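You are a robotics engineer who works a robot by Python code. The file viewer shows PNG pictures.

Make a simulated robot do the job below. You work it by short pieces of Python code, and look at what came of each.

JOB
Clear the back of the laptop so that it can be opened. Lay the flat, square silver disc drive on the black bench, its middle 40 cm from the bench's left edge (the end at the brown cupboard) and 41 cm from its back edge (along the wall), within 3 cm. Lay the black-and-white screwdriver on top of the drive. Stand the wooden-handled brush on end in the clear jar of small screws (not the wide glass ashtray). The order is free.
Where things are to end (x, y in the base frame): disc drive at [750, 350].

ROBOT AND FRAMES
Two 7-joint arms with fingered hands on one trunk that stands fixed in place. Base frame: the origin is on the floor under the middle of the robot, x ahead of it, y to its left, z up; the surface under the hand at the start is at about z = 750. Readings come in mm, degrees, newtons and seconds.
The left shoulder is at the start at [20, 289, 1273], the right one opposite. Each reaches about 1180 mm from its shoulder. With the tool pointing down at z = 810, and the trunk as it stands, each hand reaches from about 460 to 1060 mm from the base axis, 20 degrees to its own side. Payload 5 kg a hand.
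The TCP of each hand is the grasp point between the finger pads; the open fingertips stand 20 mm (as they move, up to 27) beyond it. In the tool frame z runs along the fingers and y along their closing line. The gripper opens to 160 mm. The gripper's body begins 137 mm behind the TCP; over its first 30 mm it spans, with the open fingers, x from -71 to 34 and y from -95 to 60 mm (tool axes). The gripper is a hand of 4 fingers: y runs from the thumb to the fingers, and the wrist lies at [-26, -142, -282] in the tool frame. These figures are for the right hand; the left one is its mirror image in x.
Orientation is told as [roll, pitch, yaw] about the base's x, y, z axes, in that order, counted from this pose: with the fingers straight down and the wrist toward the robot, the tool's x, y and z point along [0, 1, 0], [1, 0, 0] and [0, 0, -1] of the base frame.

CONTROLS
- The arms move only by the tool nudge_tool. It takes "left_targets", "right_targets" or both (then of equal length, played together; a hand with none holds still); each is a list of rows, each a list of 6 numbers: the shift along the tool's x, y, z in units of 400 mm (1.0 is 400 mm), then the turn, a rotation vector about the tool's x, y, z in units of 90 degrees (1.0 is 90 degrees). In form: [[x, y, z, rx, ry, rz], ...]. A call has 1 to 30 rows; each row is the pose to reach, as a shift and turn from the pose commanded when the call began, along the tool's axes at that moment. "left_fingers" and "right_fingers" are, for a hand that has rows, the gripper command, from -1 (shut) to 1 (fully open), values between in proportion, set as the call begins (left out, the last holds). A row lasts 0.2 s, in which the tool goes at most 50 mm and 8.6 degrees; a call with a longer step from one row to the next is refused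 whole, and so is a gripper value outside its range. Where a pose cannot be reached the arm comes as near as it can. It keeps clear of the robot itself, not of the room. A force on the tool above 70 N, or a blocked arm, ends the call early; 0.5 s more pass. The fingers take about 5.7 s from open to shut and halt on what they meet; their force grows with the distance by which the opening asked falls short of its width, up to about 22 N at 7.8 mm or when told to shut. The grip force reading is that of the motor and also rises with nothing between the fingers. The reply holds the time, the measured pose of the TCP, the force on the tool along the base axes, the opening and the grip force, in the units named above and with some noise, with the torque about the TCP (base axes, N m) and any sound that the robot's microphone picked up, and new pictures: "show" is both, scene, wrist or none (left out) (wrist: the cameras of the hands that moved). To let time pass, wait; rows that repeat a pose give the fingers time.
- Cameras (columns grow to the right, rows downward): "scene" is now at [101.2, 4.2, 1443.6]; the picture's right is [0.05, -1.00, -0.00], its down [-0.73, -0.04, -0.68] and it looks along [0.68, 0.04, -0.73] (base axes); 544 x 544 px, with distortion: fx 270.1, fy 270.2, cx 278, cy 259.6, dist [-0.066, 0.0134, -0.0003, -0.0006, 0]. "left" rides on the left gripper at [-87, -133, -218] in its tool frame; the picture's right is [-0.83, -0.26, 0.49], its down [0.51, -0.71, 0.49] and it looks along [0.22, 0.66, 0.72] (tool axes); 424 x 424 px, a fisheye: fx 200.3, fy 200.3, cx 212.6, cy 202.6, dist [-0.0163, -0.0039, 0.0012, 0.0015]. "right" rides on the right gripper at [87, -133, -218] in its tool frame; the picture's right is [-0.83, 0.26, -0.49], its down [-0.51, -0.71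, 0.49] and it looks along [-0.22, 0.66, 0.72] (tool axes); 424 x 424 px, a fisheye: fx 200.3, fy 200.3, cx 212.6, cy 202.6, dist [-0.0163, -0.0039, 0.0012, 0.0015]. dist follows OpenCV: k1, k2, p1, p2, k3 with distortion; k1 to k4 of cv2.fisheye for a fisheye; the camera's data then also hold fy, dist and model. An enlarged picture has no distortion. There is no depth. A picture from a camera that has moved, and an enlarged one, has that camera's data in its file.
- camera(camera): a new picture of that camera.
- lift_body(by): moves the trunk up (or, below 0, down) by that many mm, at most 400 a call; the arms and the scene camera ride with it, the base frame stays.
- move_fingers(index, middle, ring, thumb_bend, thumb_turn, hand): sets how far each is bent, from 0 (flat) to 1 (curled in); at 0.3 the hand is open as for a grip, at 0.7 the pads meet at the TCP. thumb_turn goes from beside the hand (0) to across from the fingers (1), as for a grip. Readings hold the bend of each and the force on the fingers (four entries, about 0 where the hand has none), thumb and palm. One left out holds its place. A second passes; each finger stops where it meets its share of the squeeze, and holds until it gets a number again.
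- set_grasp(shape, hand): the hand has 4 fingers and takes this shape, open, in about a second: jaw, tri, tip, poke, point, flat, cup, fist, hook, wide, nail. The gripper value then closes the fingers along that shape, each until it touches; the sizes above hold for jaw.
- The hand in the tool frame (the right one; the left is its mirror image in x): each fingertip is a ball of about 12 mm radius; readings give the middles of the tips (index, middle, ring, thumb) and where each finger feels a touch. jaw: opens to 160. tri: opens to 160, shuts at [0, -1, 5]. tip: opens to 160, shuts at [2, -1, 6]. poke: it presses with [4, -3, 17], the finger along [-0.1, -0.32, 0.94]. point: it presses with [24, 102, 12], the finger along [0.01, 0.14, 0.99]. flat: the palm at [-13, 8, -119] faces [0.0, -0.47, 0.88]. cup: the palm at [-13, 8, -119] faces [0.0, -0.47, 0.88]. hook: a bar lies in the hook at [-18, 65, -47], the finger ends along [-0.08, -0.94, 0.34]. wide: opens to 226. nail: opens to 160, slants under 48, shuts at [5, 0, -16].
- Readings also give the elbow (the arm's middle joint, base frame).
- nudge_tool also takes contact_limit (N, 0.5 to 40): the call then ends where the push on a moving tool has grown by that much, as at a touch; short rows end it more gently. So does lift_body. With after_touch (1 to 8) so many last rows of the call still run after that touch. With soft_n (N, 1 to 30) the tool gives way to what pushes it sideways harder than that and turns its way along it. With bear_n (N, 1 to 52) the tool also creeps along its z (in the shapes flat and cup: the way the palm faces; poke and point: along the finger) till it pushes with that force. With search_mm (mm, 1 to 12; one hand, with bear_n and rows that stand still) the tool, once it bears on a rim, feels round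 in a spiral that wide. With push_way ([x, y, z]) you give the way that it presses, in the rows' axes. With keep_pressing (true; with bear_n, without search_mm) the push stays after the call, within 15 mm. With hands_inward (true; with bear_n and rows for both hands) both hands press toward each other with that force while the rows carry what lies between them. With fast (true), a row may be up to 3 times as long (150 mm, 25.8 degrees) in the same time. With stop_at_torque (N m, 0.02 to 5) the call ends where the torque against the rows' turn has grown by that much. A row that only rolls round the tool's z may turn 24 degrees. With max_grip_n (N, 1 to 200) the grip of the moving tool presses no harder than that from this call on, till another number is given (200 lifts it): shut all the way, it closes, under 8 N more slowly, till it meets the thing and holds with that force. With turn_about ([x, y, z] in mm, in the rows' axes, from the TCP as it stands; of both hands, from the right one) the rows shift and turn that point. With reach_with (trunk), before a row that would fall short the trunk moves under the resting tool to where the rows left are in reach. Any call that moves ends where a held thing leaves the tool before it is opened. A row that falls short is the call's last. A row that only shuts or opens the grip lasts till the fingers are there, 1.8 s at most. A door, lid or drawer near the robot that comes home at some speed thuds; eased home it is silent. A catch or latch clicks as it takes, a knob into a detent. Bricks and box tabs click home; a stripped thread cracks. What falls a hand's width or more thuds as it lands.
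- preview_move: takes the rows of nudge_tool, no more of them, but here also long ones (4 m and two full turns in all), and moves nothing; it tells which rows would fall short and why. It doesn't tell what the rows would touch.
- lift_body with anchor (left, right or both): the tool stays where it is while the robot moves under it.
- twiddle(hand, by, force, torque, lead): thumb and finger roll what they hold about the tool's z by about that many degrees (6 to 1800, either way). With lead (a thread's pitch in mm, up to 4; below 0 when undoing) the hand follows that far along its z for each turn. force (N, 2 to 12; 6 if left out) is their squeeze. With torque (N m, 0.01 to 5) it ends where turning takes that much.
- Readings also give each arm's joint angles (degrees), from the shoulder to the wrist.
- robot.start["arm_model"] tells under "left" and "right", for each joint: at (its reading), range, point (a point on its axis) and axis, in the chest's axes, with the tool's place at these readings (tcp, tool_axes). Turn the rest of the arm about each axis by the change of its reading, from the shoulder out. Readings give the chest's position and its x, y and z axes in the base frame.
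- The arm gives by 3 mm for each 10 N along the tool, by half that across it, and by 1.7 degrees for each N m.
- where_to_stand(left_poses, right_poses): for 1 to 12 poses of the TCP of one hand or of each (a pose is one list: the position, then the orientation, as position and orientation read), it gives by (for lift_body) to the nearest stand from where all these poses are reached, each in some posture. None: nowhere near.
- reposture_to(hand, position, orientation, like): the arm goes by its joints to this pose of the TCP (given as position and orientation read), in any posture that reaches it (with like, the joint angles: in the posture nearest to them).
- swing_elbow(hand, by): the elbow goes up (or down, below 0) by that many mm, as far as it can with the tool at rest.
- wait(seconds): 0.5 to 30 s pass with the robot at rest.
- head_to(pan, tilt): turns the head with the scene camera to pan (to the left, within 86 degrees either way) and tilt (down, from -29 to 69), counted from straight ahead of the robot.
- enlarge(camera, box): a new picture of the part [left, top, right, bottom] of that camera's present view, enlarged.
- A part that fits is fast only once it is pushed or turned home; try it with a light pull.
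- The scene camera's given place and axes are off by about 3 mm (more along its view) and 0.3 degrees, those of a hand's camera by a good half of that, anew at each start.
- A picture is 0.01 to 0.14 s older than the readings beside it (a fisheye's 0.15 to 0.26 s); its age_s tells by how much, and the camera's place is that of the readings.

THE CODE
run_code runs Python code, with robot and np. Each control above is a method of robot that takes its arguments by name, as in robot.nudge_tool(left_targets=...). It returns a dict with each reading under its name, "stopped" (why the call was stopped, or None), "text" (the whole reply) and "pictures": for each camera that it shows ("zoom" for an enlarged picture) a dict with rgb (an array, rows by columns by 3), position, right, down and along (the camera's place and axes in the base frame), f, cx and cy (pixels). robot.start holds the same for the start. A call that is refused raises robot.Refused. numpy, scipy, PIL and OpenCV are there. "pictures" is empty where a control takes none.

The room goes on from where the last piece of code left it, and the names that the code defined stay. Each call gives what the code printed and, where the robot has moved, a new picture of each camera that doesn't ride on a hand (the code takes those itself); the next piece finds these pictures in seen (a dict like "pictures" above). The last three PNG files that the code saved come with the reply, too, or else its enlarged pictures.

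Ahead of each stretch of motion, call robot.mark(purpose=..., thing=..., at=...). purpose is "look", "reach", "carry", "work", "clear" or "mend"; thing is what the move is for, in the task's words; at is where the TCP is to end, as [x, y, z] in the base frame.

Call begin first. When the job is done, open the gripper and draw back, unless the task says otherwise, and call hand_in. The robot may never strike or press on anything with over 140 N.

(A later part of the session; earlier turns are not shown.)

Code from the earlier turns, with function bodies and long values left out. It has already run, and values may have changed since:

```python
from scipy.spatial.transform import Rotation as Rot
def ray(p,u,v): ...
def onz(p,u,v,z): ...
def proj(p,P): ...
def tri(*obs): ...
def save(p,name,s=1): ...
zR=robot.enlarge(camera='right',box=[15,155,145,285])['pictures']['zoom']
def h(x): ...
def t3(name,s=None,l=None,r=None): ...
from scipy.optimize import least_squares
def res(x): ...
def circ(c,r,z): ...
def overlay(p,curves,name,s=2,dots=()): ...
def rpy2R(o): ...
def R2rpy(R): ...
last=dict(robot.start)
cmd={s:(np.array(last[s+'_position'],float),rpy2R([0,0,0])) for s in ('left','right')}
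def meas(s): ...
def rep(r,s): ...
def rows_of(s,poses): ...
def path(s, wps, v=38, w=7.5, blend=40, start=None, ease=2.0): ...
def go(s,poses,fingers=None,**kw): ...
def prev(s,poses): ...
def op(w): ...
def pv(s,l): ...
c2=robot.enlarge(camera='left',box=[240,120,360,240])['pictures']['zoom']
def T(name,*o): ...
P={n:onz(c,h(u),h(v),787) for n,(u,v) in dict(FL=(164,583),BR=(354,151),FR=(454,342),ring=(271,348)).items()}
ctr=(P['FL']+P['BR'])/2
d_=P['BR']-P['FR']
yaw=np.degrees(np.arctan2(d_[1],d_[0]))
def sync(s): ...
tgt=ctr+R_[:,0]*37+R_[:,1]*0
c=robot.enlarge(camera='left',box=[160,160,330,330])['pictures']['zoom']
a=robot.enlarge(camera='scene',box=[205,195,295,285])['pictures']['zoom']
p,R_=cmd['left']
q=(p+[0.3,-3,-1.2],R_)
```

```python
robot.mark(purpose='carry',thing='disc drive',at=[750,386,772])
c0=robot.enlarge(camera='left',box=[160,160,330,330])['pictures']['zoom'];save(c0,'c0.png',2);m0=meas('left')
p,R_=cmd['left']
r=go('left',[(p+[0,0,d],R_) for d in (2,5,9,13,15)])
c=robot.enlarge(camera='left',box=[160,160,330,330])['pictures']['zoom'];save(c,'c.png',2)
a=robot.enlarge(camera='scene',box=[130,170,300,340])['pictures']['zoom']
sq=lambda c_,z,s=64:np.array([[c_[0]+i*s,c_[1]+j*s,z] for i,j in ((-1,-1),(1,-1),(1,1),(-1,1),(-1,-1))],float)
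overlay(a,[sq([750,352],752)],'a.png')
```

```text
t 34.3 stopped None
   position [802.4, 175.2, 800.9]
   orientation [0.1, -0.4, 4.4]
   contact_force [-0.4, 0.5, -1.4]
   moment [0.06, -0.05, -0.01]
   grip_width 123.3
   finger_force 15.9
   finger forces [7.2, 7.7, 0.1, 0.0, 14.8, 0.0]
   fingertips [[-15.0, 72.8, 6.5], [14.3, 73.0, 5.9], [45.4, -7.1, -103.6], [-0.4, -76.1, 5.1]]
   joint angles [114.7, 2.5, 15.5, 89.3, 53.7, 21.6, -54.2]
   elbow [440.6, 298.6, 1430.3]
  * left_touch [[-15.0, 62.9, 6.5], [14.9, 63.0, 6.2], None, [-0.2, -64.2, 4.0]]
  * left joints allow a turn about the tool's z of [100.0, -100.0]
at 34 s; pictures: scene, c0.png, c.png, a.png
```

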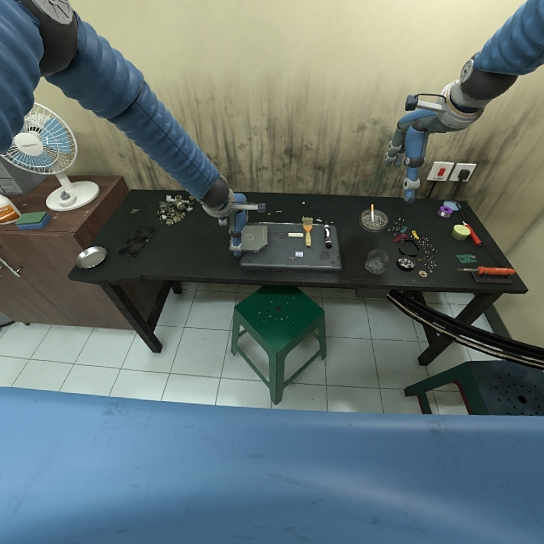

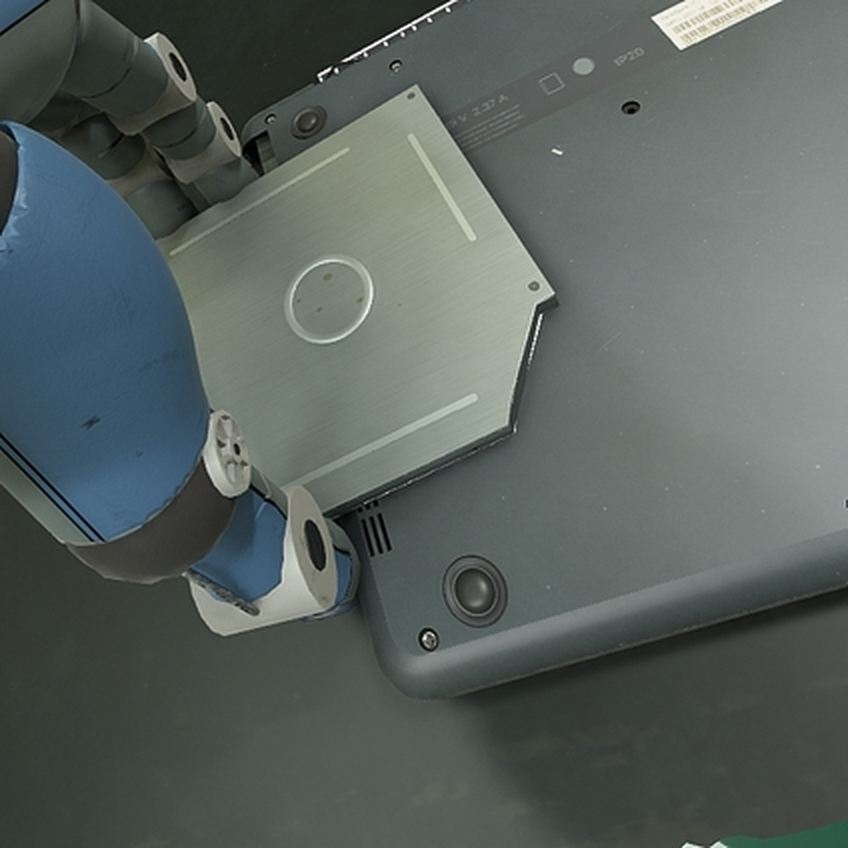

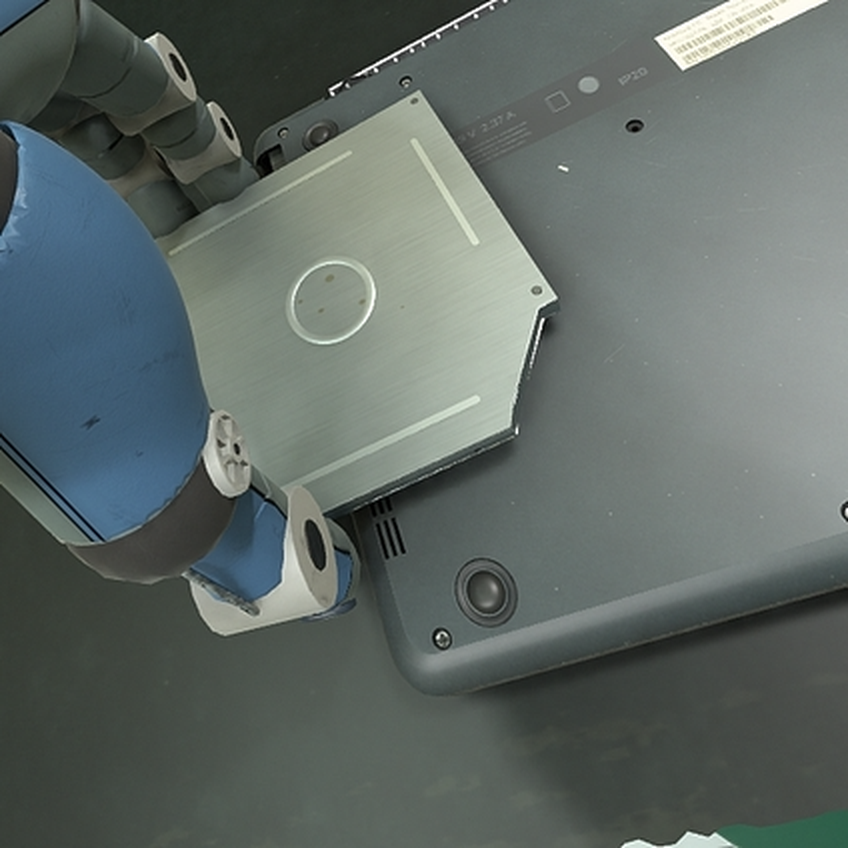

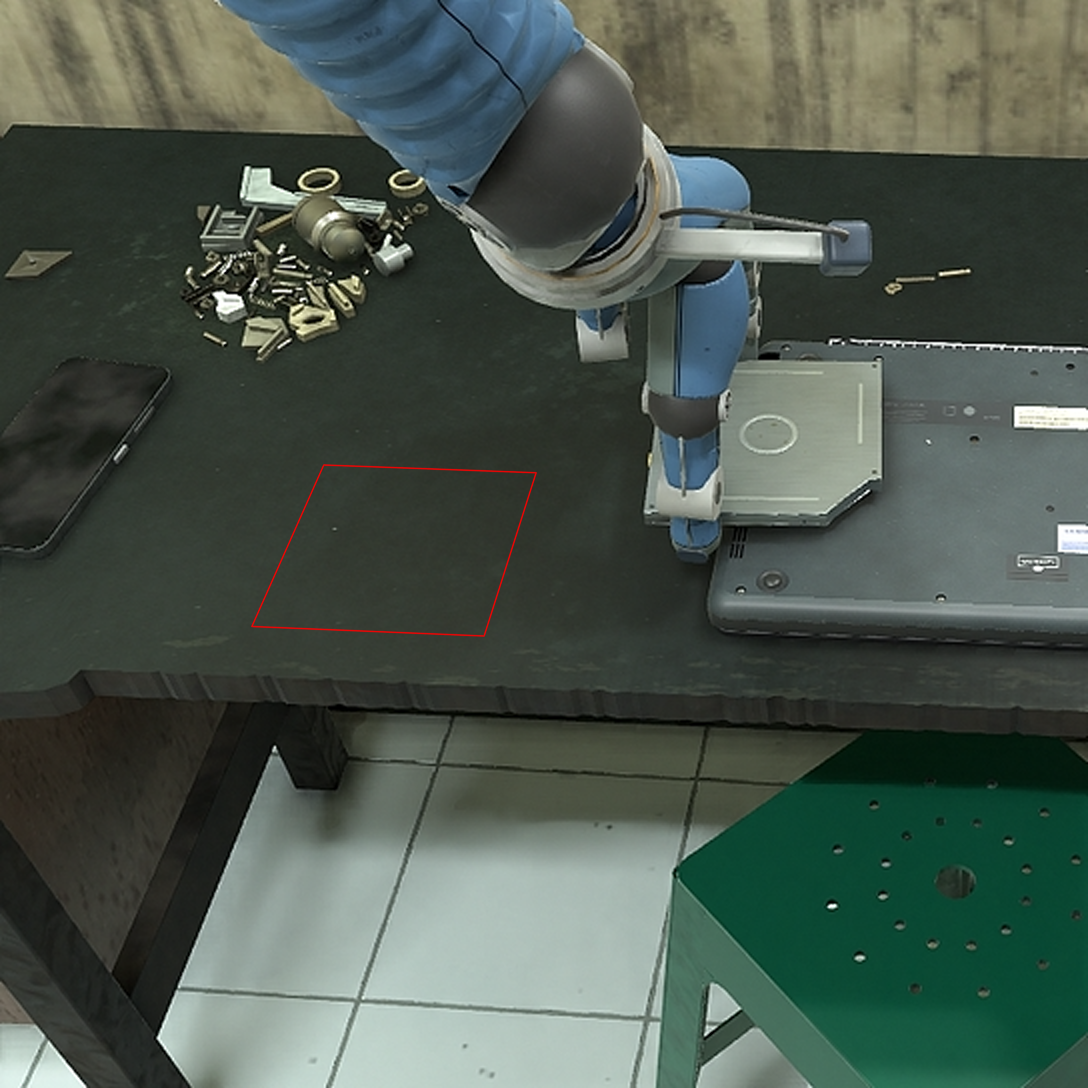

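```python
R_=rpy2R([2.5,-0.6,0])
ps=path('left',[([785,270,815],[0.5,-0.5,2.5]),([753,378,800],R_),([751,386,779],R_)],v=26,blend=25,ease=2.5)
r=go('left',ps)
if not r['stopped']:
    p,_=cmd['left']
    r=go('left',[(p-[0,0,d],R_) for d in np.arange(2,19,1.5)],contact_limit=2.5)
c=robot.enlarge(camera='left',box=[160,160,330,330])['pictures']['zoom'];save(c,'c.png',2)
a=robot.enlarge(camera='scene',box=[140,200,250,310])['pictures']['zoom']
overlay(a,[sq([750,352],752)],'a.png')
```

```text
t 36.9 stopped stopped in row 11 (left hand): the held thing left the tool; the commanded pose is now the measured one
   position [751.3, 384.2, 784.6]
   orientation [2.1, -0.5, 0.5]
   contact_force [0.3, -0.1, 0.2]
   moment [-0.06, 0.02, 0.01]
   grip_width 80.7
   finger_force 0.0
   finger forces [0.0, 0.0, 0.0, 0.1, 0.0, 0.0]
   fingertips [[-14.8, 53.9, 6.8], [16.1, 51.4, 5.6], [44.9, -11.1, -87.4], [-0.1, -52.4, 4.3]]
   joint angles [116.3, 28.2, 13.8, 97.4, 28.5, 21.3, -58.1]
   elbow [391.3, 493.5, 1420.5]
  * left joints allow a turn about the tool's z of [110.0, -140.0]
  * stopped in row 11 (left hand) the held thing left the tool; the commanded pose is now the measured one
at 37 s; pictures: scene, c.png, a.png
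```

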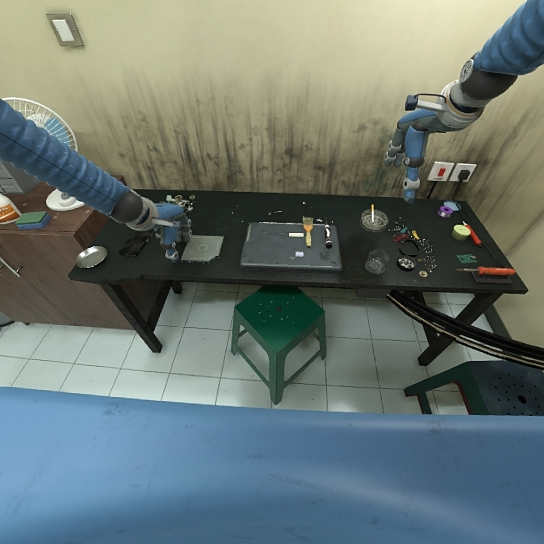

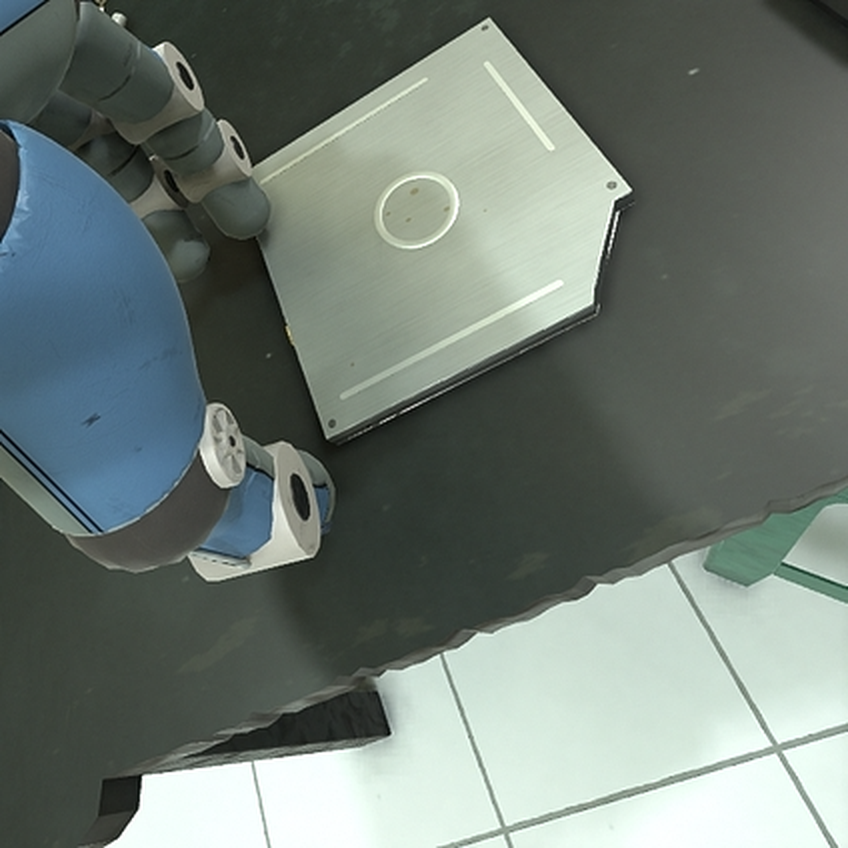

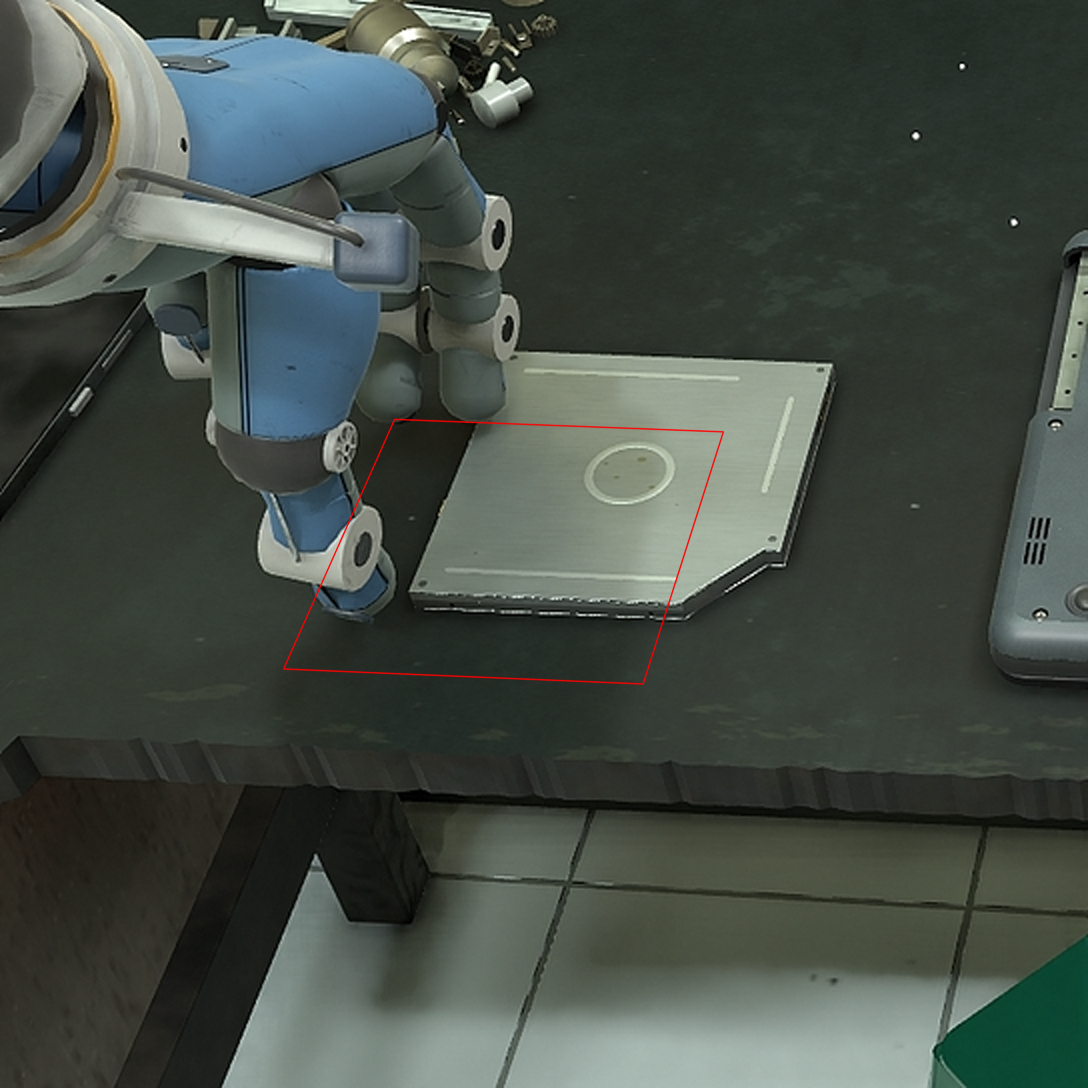

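```python
FL=T('FL',(c,331,423),(a,422,583));BR=T('BR',(c,485,28),(a,821,370));FR=T('FR',(c,612,185),(a,772,539))
P={n:onz(c,h(u),h(v),760) for n,(u,v) in dict(FL=(331,423),BR=(485,28),FR=(612,185)).items()};print(P)
ctr=(P['FL']+P['BR'])/2; d_=P['BR']-P['FR'];yaw=np.degrees(np.arctan2(d_[1],d_[0]));print(ctr,yaw)
assert np.linalg.norm(ctr[:2]-[778,312])<15
robot.mark(purpose='mend',thing='disc drive',at=[float(ctr[0]),float(ctr[1]),770])
R_=rpy2R([0,-0.7,yaw])
ps=path('left',[([757,370,790],[1.5,-0.6,0]),([ctr[0]-1,ctr[1]+2,789],R_),([ctr[0]-1,ctr[1]+2,783],R_)],v=9,blend=6)
print(len(ps))
r=go('left',ps,fingers=op(142))
```

```text
FL [720.8 371.6 762. ] [2.5, 2.5]
BR [833.5 251.5 767.7] [0.0, 0.0]
FR [746.3 251.9 765.8] [1.1, 1.1]
{'FL': array([722.468, 369.903, 760.   ]), 'BR': array([840.793, 250.263, 760.   ]), 'FR': array([750.615, 250.306, 760.   ])}
[781.631 310.083 760.   ] -0.027265037543570805
12
t 41.2 stopped None
   position [779.5, 311.3, 782.6]
   orientation [0.2, -0.6, -0.4]
   contact_force [-0.5, -0.9, 0.3]
   moment [0.01, 0.02, 0.0]
   grip_width 142.2
   finger_force 0.0
   finger forces [0.0, 0.0, 0.1, 0.0, 0.0, 0.1]
   fingertips [[-16.3, 83.0, 7.5], [14.9, 83.4, 7.2], [44.4, -11.3, -85.6], [-0.2, -84.8, 4.6]]
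   joint angles [113.8, 20.7, 16.0, 93.3, 32.7, 19.8, -55.4]
   elbow [417.3, 438.2, 1414.2]
  * left joints allow a turn about the tool's z of [100.0, -130.0]
at 41 s; pictures: scene
```

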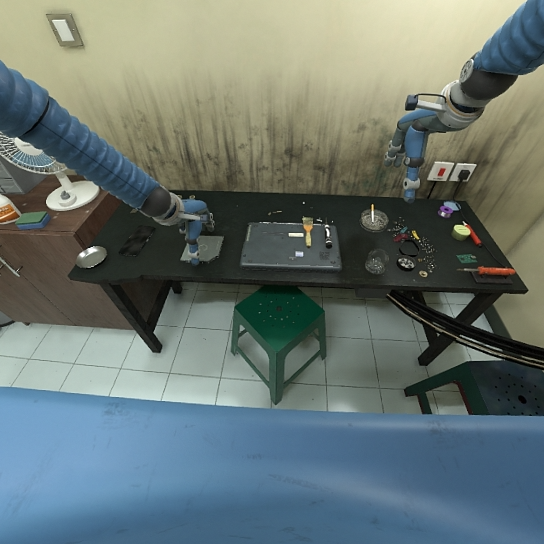

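```python
p,R_=cmd['left']
r=go('left',[(p+[0.5,0,-d],R_) for d in (3,6,8,10,11.5,12.5)],contact_limit=2)
c=robot.enlarge(camera='left',box=[160,160,330,330])['pictures']['zoom'];save(c,'c.png',2)
```

```text
t 42.8 stopped None
   position [781.9, 310.3, 772.1]
   orientation [0.2, -0.6, -0.4]
   contact_force [-0.2, 0.0, -0.3]
   moment [0.01, 0.03, -0.01]
   grip_width 142.2
   finger_force 0.0
   finger forces [0.1, 0.0, 0.0, 0.0, 0.1, 0.0]
   fingertips [[-16.3, 83.0, 7.5], [14.9, 83.4, 7.2], [44.4, -11.3, -85.6], [-0.2, -84.8, 4.6]]
   joint angles [112.4, 20.9, 16.5, 92.3, 31.9, 20.1, -55.1]
   elbow [424.8, 438.9, 1402.1]
  * left joints allow a turn about the tool's z of [100.0, -130.0]
at 43 s; pictures: scene, c.png
```

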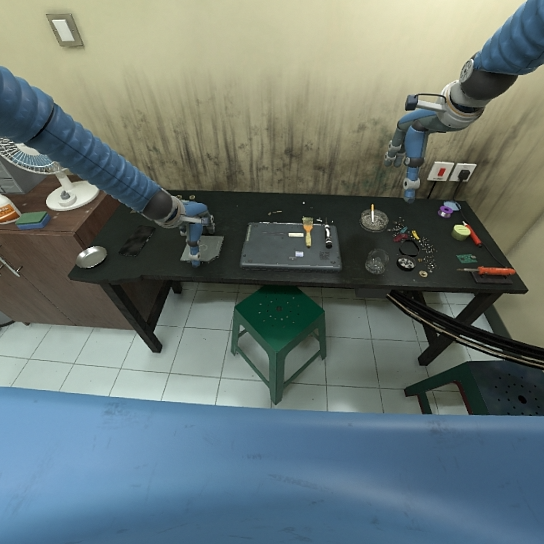

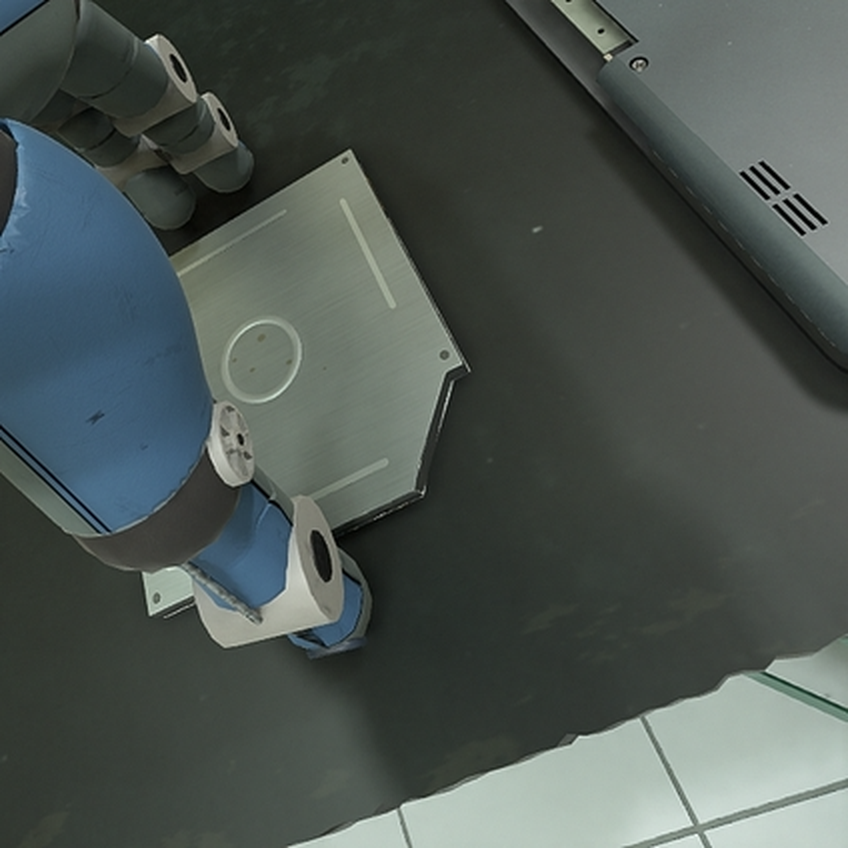

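```python
p,R_=cmd['left']
q=p+[-1,0,-1.2]
r=go('left',[(q,R_)]*7,fingers=op(118),max_grip_n=4)
r=go('left',path('left',[(q+[-31,41,0],R_)],v=8))
c=robot.enlarge(camera='left',box=[160,160,330,330])['pictures']['zoom'];overlay(c,[sq([750,350],760)],'c.png')
a=robot.enlarge(camera='scene',box=[140,200,250,310])['pictures']['zoom']
overlay(a,[sq([750,350],760)],'a.png')
```

```text
t 44.4 stopped None
   position [780.8, 310.2, 769.6]
   orientation [0.3, -0.7, -0.4]
   contact_force [-0.5, -0.4, 1.5]
   moment [0.03, 0.0, 0.01]
   grip_width 119.4
   finger_force 4.1
   finger forces [1.6, 1.6, 0.1, 0.0, 3.6, 0.0]
   fingertips [[-15.3, 74.2, 6.4], [15.4, 74.4, 6.8], [45.3, -8.8, -97.8], [-0.1, -72.5, 4.3]]
   joint angles [112.2, 21.1, 16.7, 92.5, 31.6, 20.4, -55.0]
   elbow [420.8, 442.5, 1399.0]
  * left_mean force [-0.41, 0.05, 1.03]
  * left_touch [[-14.8, 65.9, 12.3], [15.1, 65.7, 11.6], None, [-0.4, -62.7, 10.3]]
  * right_mean force [0.05, 0.12, 0.12]
  * left joints allow a turn about the tool's z of [100.0, -130.0]
t 46.6 stopped None
   position [751.2, 352.0, 771.3]
   orientation [0.1, -0.8, -0.3]
   contact_force [0.9, -2.4, 4.0]
   moment [-0.05, -0.08, 0.01]
   grip_width 119.2
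   finger_force 3.9
   finger forces [2.4, 1.9, 0.0, 0.1, 3.4, 0.1]
   fingertips [[-15.3, 74.2, 6.4], [15.4, 74.4, 6.8], [45.3, -8.8, -97.8], [0.0, -73.0, 5.3]]
   joint angles [113.3, 28.7, 17.6, 97.2, 26.7, 22.6, -57.2]
   elbow [395.8, 495.6, 1400.9]
  * left_touch [[-14.6, 65.5, 12.4], [15.7, 65.5, 12.3], None, [-0.3, -62.9, 10.9]]
  * left joints allow a turn about the tool's z of [110.0, -150.0]
at 47 s; pictures: scene, c.png, a.png
```

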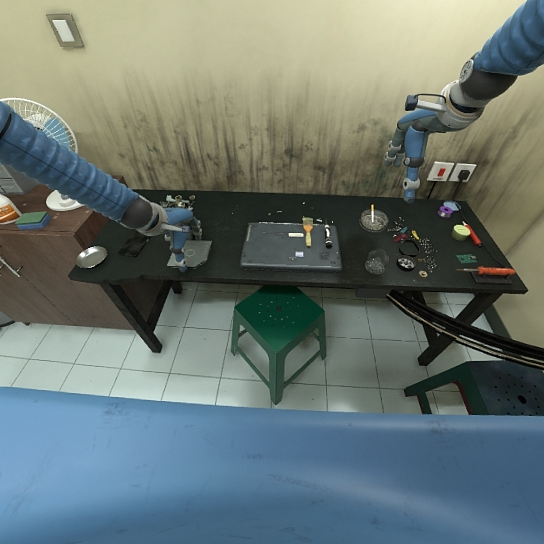

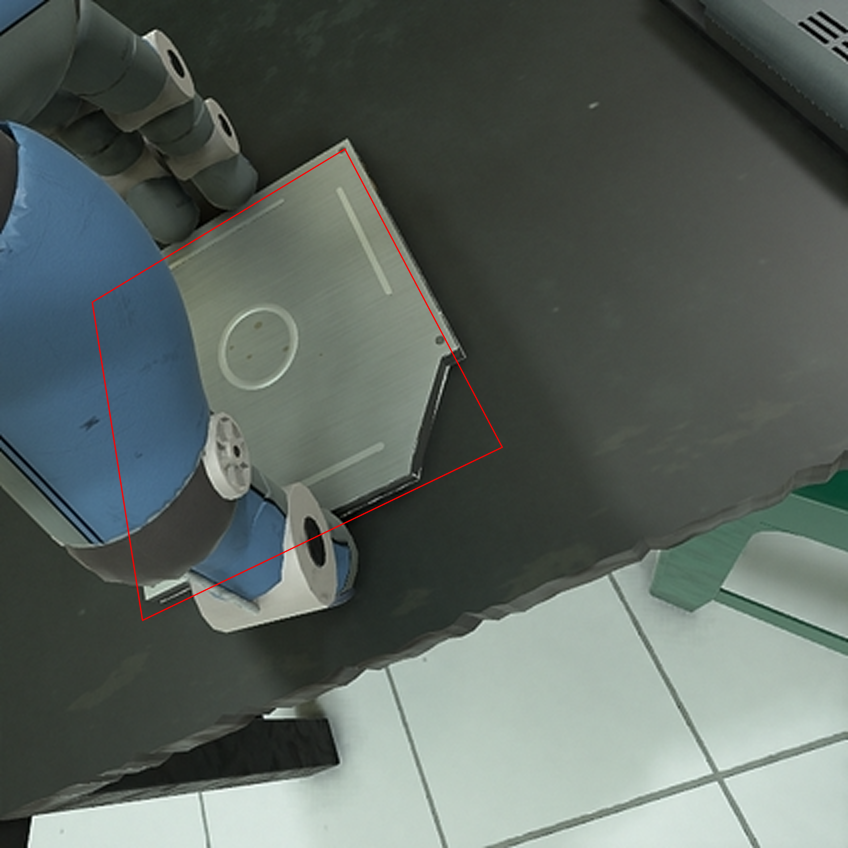

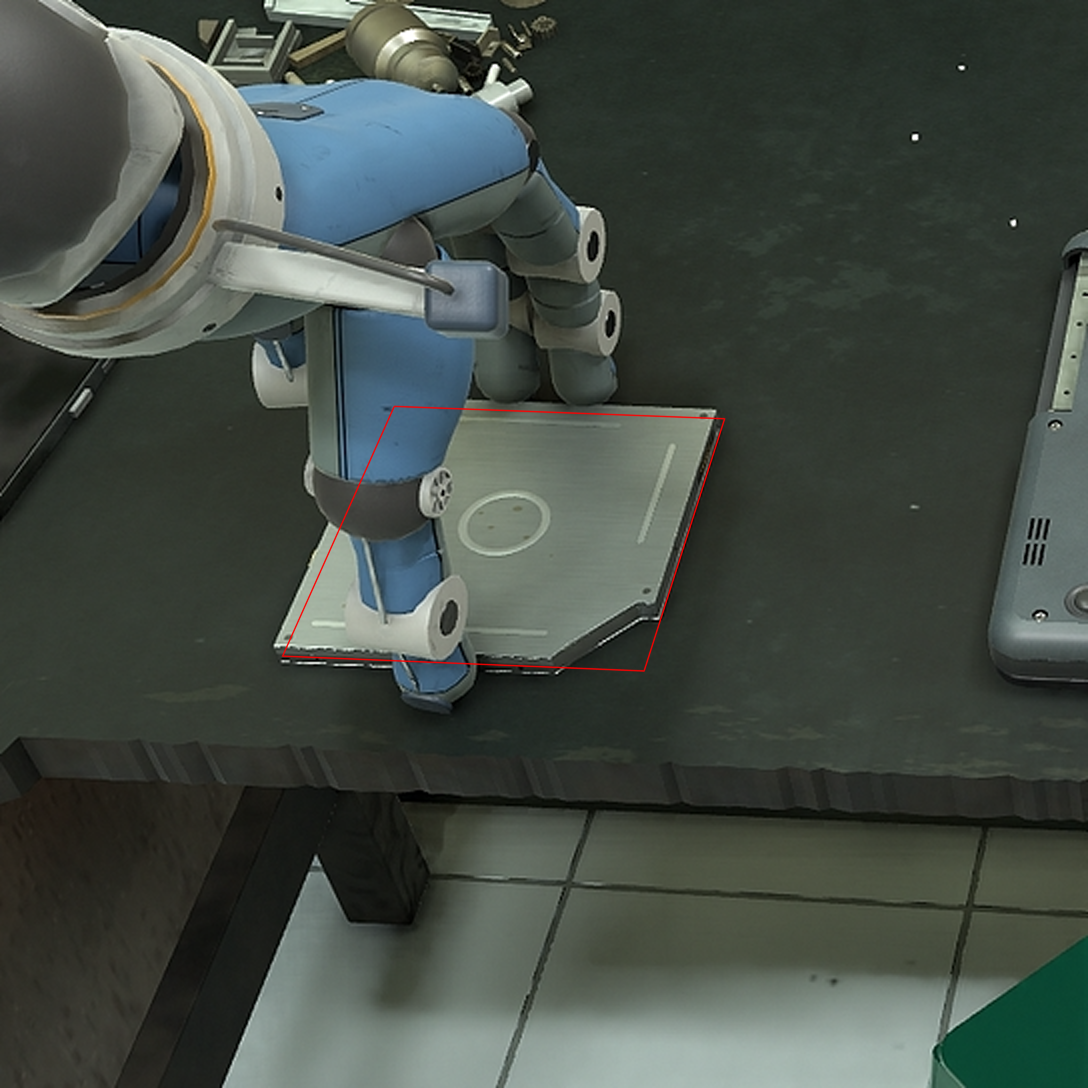

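```python
def Rb(yaw,ty=0,tx=0): return Rot.from_euler('x',tx,degrees=True).as_matrix()@Rot.from_euler('y',ty,degrees=True).as_matrix()@rpy2R([0,0,yaw])
for yaw in (-90,-85,-80):
    for ty in (-3,-6,-9,-12,-15):
        o=R2rpy(Rb(yaw,ty))
        print(yaw,ty,robot.where_to_stand(left_poses=[[832,-139,797,*map(float,o)]])['text'])
for yaw in (20,35,45,55,70,90):
    print('R',yaw,robot.where_to_stand(right_poses=[[748,345,780,0,0,yaw]])['text'])
```

```text
-90 -3 by: None
-90 -6 by: None
-90 -9 by: None
-90 -12 by: None
-90 -15 by: -200.0
-85 -3 by: None
-85 -6 by: None
-85 -9 by: None
-85 -12 by: -200.0
-85 -15 by: -100.0
-80 -3 by: None
-80 -6 by: None
-80 -9 by: -200.0
-80 -12 by: -100.0
-80 -15 by: -100.0
R 20 by: None
R 35 by: None
R 45 by: None
R 55 by: None
R 70 by: None
R 90 by: None
at 47 s; pictures: scene
```

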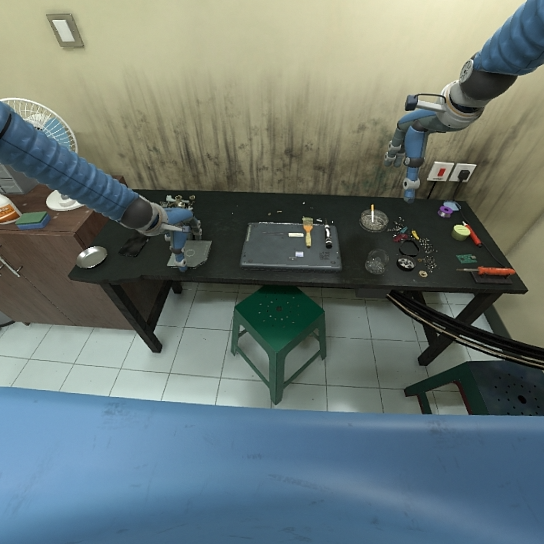

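```python
AM=robot.start['arm_model']
def fk(s,q,dz=0,allp=False):
    m=AM[s];R=np.eye(3);t=np.zeros(3);pts=[]
    for i in range(7):
        p=np.array(m['point'][i]);ax=np.array(m['axis'][i]);ax=ax/np.linalg.norm(ax)
        pts.append(R@p+t)
        Ri=Rot.from_rotvec(ax*np.radians(q[i]-m['at'][i])).as_matrix()
        t=t+R@(p-Ri@p);R=R@Ri
    C=np.array(last['chest axes']).T;c=np.array(last['chest position'])+[0,0,dz]
    out=(C@(R@m['tcp']+t)+c,C@R@np.array(m['tool_axes']).T)
    return out+([C@x+c for x in pts],) if allp else out
print(fk('left',last['left_joint angles'])[0],last['left_position'])
def ik(s,p,R,q0,dz=0):
    rg=np.array(AM[s]['range'],float)+[2,-2]
    def f(q):
        P,Q=fk(s,q,dz);return np.r_[P-p,5*Rot.from_matrix(Q@R.T).as_rotvec(degrees=True),0.01*(q-q0)]
    o=least_squares(f,np.clip(q0,rg[:,0]+.1,rg[:,1]-.1),bounds=(rg[:,0],rg[:,1]),max_nfev=60)
    return o.x.round(0),round(float(np.linalg.norm(o.fun[:6])),1)
q0=np.array([100,-5,30,50,60,20,-50.])
for dz in (0,-150):
    for ty in (0,-8,-12,-16,-20,-25):
        print('L',dz,ty,ik('left',np.array([832,-139,797.]),Rb(-90,ty),q0,dz))
    for yaw,tl in ((45,0),(45,-7),(45,-12)):
        print('R',dz,yaw,tl,ik('right',np.array([745,345,780.]),rpy2R([0,tl,yaw]),q0,dz))
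```

```text
[743.94  350.139 775.894] [751.2, 352.0, 771.3]
L 0 0 (array([ 80., -15.,  46.,   9., -12., -59., -82.]), 29.8)
L 0 -8 (array([ 80., -17.,  35.,   9.,  -2., -56., -86.]), 4.8)
L 0 -12 (array([ 89., -17.,  15.,  27.,  26., -45., -96.]), 0.0)
L 0 -16 (array([  94.,  -14.,   22.,   39.,   21.,  -35., -100.]), 0.0)
L 0 -20 (array([  96.,  -12.,   24.,   46.,   23.,  -27., -106.]), 0.0)
L 0 -25 (array([  97.,   -9.,   30.,   54.,   19.,  -18., -109.]), 0.0)
R 0 45 0 (array([  72.,  -21.,   90.,   34.,   65.,   43., -164.]), 4.7)
R 0 45 -7 (array([  86.,  -21.,   51.,   44.,   87.,   21., -141.]), 0.0)
R 0 45 -12 (array([  90.,  -21.,   43.,   51.,   64.,   14., -111.]), 0.0)
L -150 0 (array([ 90., -16.,  43.,   9.,  -7., -69., -76.]), 15.8)
L -150 -8 (array([101., -15.,  21.,  30.,  19., -55., -85.]), 0.0)
L -150 -12 (array([106., -15.,  19.,  41.,  25., -46., -92.]), 0.0)
L -150 -16 (array([109., -13.,  22.,  49.,  24., -39., -95.]), 0.0)
L -150 -20 (array([112., -11.,  25.,  55.,  23., -31., -99.]), 0.0)
L -150 -25 (array([ 113.,   -9.,   29.,   62.,   20.,  -22., -102.]), 0.0)
R -150 45 0 (array([  94.,  -19.,   69.,   43.,   96.,   42., -158.]), 0.0)
R -150 45 -7 (array([  99.,  -16.,   60.,   55.,   90.,   30., -142.]), 0.0)
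R -150 45 -12 (array([ 107.,  -19.,   46.,   62.,   84.,   16., -122.]), 0.0)
at 47 s; pictures: none, as the robot has not moved
```

```python
robot.mark(purpose='clear',thing='disc drive',at=[755,330,850])
sync('left')
r=go('left',[cmd['left']],fingers=op(136));sync('left')
p,R_=cmd['left']
r=go('left',path('left',[(p+[0,0,40],R_),([757,325,850],Rb(-6,-1))],v=25,blend=15))
robot.mark(purpose='reach',thing='screwdriver',at=[838,-139,790])
r=robot.set_grasp(shape='nail',hand='left');rep(r,'left');sync('left')
ps=path('left',[([800,60,880],Rb(-58,-12)),([832,-130,860],Rb(-90,-17)),([836,-139,830],Rb(-90,-17))],v=36,w=6.5,blend=30)
prev('left',ps)
```

```text
t 48.2 stopped None
   position [749.1, 353.2, 769.7]
   orientation [0.3, -0.6, -0.4]
   contact_force [-0.4, 0.0, 0.4]
   moment [0.02, -0.04, -0.04]
   grip_width 134.0
   finger_force 0.0
   finger forces [0.1, 0.0, 0.0, 0.1, 0.1, 0.0]
   fingertips [[-14.6, 79.5, 6.1], [14.9, 80.6, 5.8], [44.9, -11.5, -87.3], [0.4, -82.5, 4.1]]
   joint angles [113.3, 28.6, 17.4, 97.2, 26.9, 22.6, -57.2]
   elbow [397.7, 493.2, 1401.2]
  * left_mean force [0.28, -0.35, 0.84]
  * right_mean force [-0.19, -0.11, 0.06]
  * left joints allow a turn about the tool's z of [110.0, -150.0]
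t 49.9 stopped None
   position [757.1, 325.6, 850.3]
   orientation [-0.1, -1.3, -5.8]
   contact_force [-0.4, -0.2, 0.0]
   moment [0.02, 0.0, 0.01]
   grip_width 134.0
   finger_force 0.1
   finger forces [0.1, 0.1, 0.0, 0.0, 0.1, 0.0]
   fingertips [[-14.6, 79.5, 6.1], [14.9, 80.6, 5.8], [44.9, -11.5, -87.3], [0.4, -82.5, 4.1]]
   joint angles [123.1, 24.8, 13.4, 100.5, 29.7, 16.0, -58.8]
   elbow [380.3, 471.3, 1471.3]
  * left joints allow a turn about the tool's z of [120.0, -160.0]
t 50.8 stopped None
   position [757.3, 325.5, 850.4]
   orientation [-0.2, -1.2, -5.6]
   contact_force [0.0, 0.5, 0.1]
   moment [0.02, 0.04, 0.0]
   grip_width 154.0
   finger_force 0.0
   finger forces [0.0, 0.1, 0.1, 0.0, 0.1, 0.0]
   fingertips [[-1.4, 86.3, 6.2], [14.5, -6.0, -67.5], [44.9, -11.5, -87.3], [0.0, -93.1, 3.2]]
   joint angles [123.1, 24.9, 13.4, 100.5, 29.7, 16.0, -58.7]
   elbow [380.3, 471.3, 1471.3]
17 every row is in reach
left fingertips at the last pose, as now bent (base frame): [[836.0, -230.0, 824.0], [831.0, -136.0, 900.0], [854.0, -131.0, 925.0], [837.0, -48.0, 826.0]]
at 51 s; pictures: scene
```

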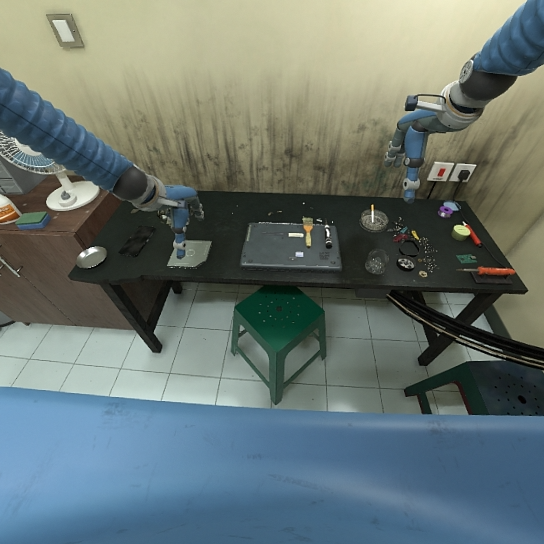

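```python
ps=path('left',[([800,60,880],Rb(-58,-14)),([825,-130,860],Rb(-90,-20)),([833,-139,828],Rb(-90,-20))],v=33,w=6,blend=30)
r=go('left',ps,fingers=op(42))
c=robot.enlarge(camera='left',box=[160,160,330,330])['pictures']['zoom'];save(c,'c.png',2)
a=robot.enlarge(camera='scene',box=[280,180,370,270])['pictures']['zoom'];save(a,'a.png',2)
b=robot.enlarge(camera='right',box=[55,165,155,265])['pictures']['zoom'];save(b,'b.png',2)
```

```text
t 55.0 stopped None
   position [833.2, -141.6, 825.2]
   orientation [19.9, 0.4, -90.1]
   contact_force [-0.2, 0.1, 0.4]
   moment [0.01, 0.01, 0.05]
   grip_width 40.1
   finger_force 0.0
   finger forces [0.1, 0.0, 0.0, 0.1, 0.0, 0.0]
   fingertips [[-5.2, 33.3, -14.5], [17.0, -5.8, -73.2], [44.9, -11.5, -87.3], [-2.8, -34.7, -17.0]]
   joint angles [98.1, -6.7, 37.7, 51.6, -3.5, -24.8, -89.4]
   elbow [464.3, 215.3, 1307.3]
  * left joints allow a turn about the tool's z of [20.0, -140.0]
at 55 s; pictures: scene, c.png, a.png, b.png
```

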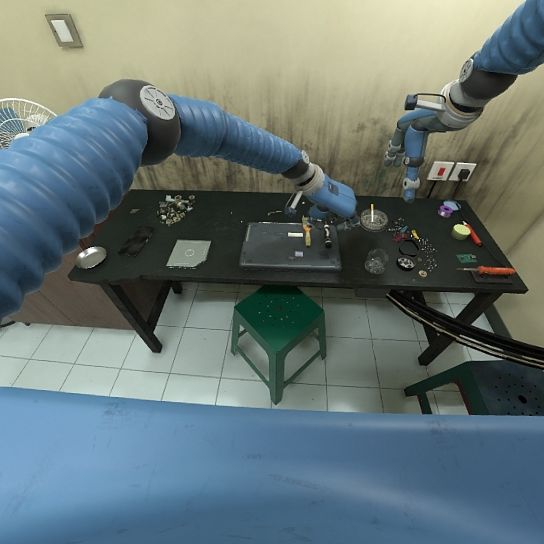

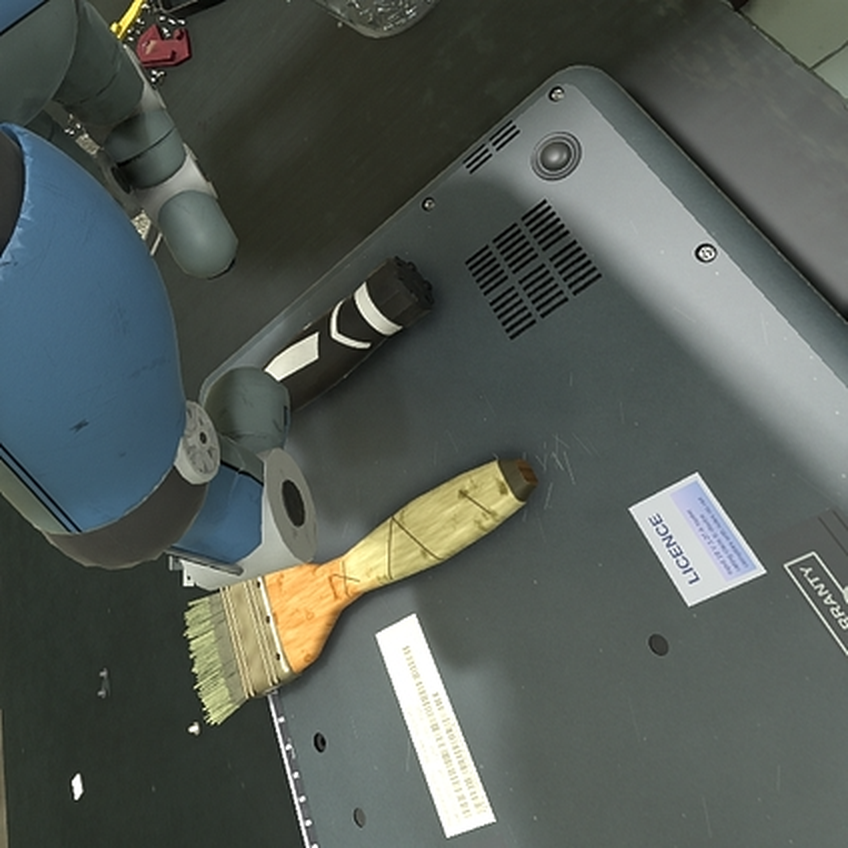

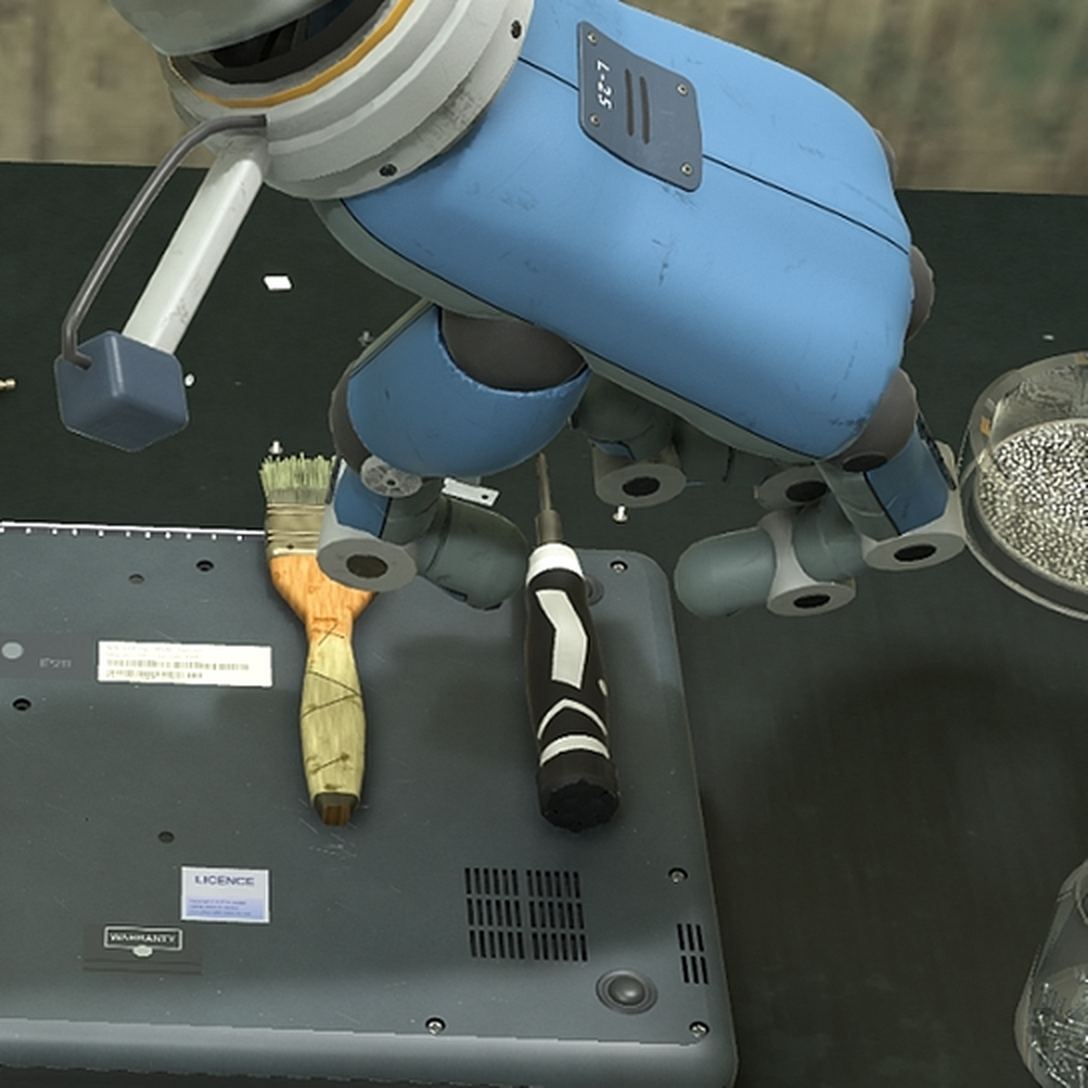

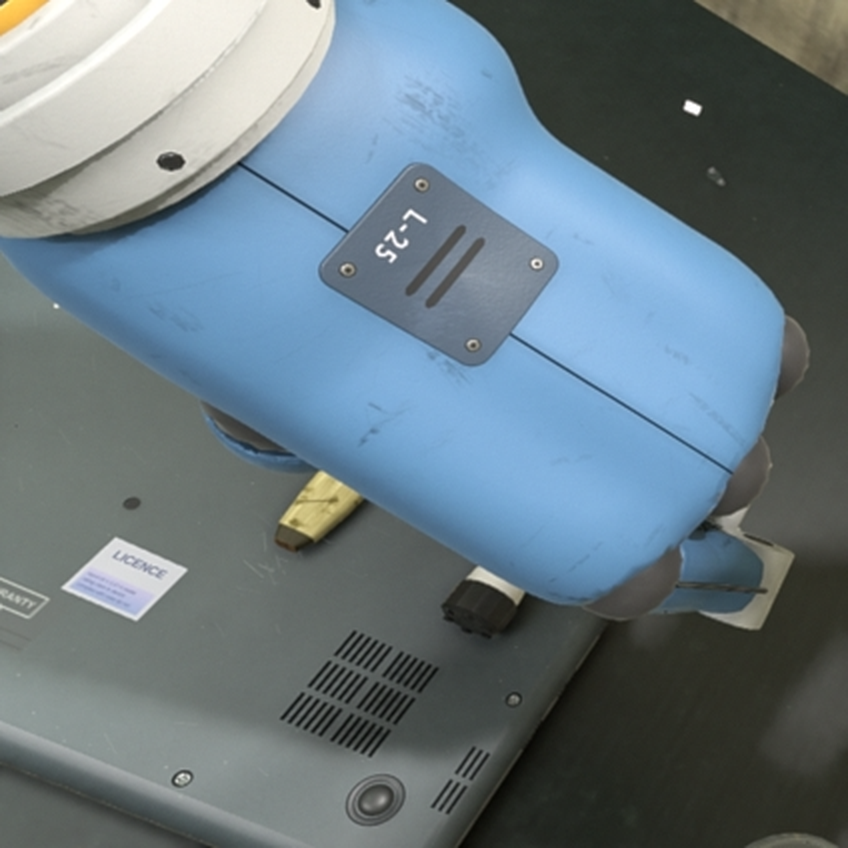

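```python
p,R_=meas('left')
K=T('thumb knuckle face',(c,294,503),(a,367,565));print('tool',R_.T@(K-p))
tips=np.array(last['left_fingertips']);print((R_@tips.T).T+p)
T('sdend',(c,413,283),(c2,612,550),(zR,676,484))
T('sdend',(c,413,283),(c2,612,550))
T('scrR',(c,429,204),(c2,780,559))
T('brend',(c,527,472),(c2,345,703))
T('chevron',(c,331,318),(c2,515,447))
T('ferr',(c,277,627),(c2,146,427))
T('cross',(c,391,516),(c2,273,553))
for uv in ((388,520),(400,577),(440,480),(455,550),(340,560),(345,600),(265,576),(285,685)): print(uv,onz(c,h(uv[0]),h(uv[1]),782.5))
def circx(x,y,z,r):
    t=np.linspace(0,2*np.pi,40);return np.stack([t*0+x,y+r*np.cos(t),z+r*np.sin(t)],1)
cs=[circx(780,-139.5,790,12.3),circx(840,-139.5,790,12.3)]
overlay(c2,cs,'c2.png');overlay(c,cs,'c.png',dots=list((R_@tips.T).T+p))
```

```text
thumb knuckle face [796.4 -68.6 864.9] [0.8, 0.8]
tool [-21.383 -73.211 -49.419]
[[ 823.317 -174.965  836.831]
 [ 824.278 -136.305  899.854]
 [ 845.723 -130.802  922.648]
 [ 824.841 -106.991  840.474]]
sdend [ 779.1 -139.8  791.8] [0.7, 1.1, 0.4]
sdend [ 781.4 -142.1  787.2] [0.8, 0.8]
scrR [ 764.2 -168.4  779.7] [0.8, 0.8]
brend [778.6 -71.2 784.7] [1.0, 1.0]
chevron [ 799.2 -131.8  819.3] [1.8, 1.8]
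ferr [917.5 -76.  759.9] [1.0, 1.0]
cross [825.7 -79.3 789.5] [0.9, 0.9]
(388, 520) [831.211 -81.11  782.5  ]
(400, 577) [835.054 -64.497 782.5  ]
(440, 480) [806.583 -83.018 782.5  ]
(455, 550) [812.051 -63.431 782.5  ]
(340, 560) [856.255 -78.353 782.5  ]
(345, 600) [859.828 -66.728 782.5  ]
(265, 576) [893.114 -87.449 782.5  ]
(285, 685) [897.797 -53.    782.5  ]
at 55 s; pictures: c2.png, c.png
```

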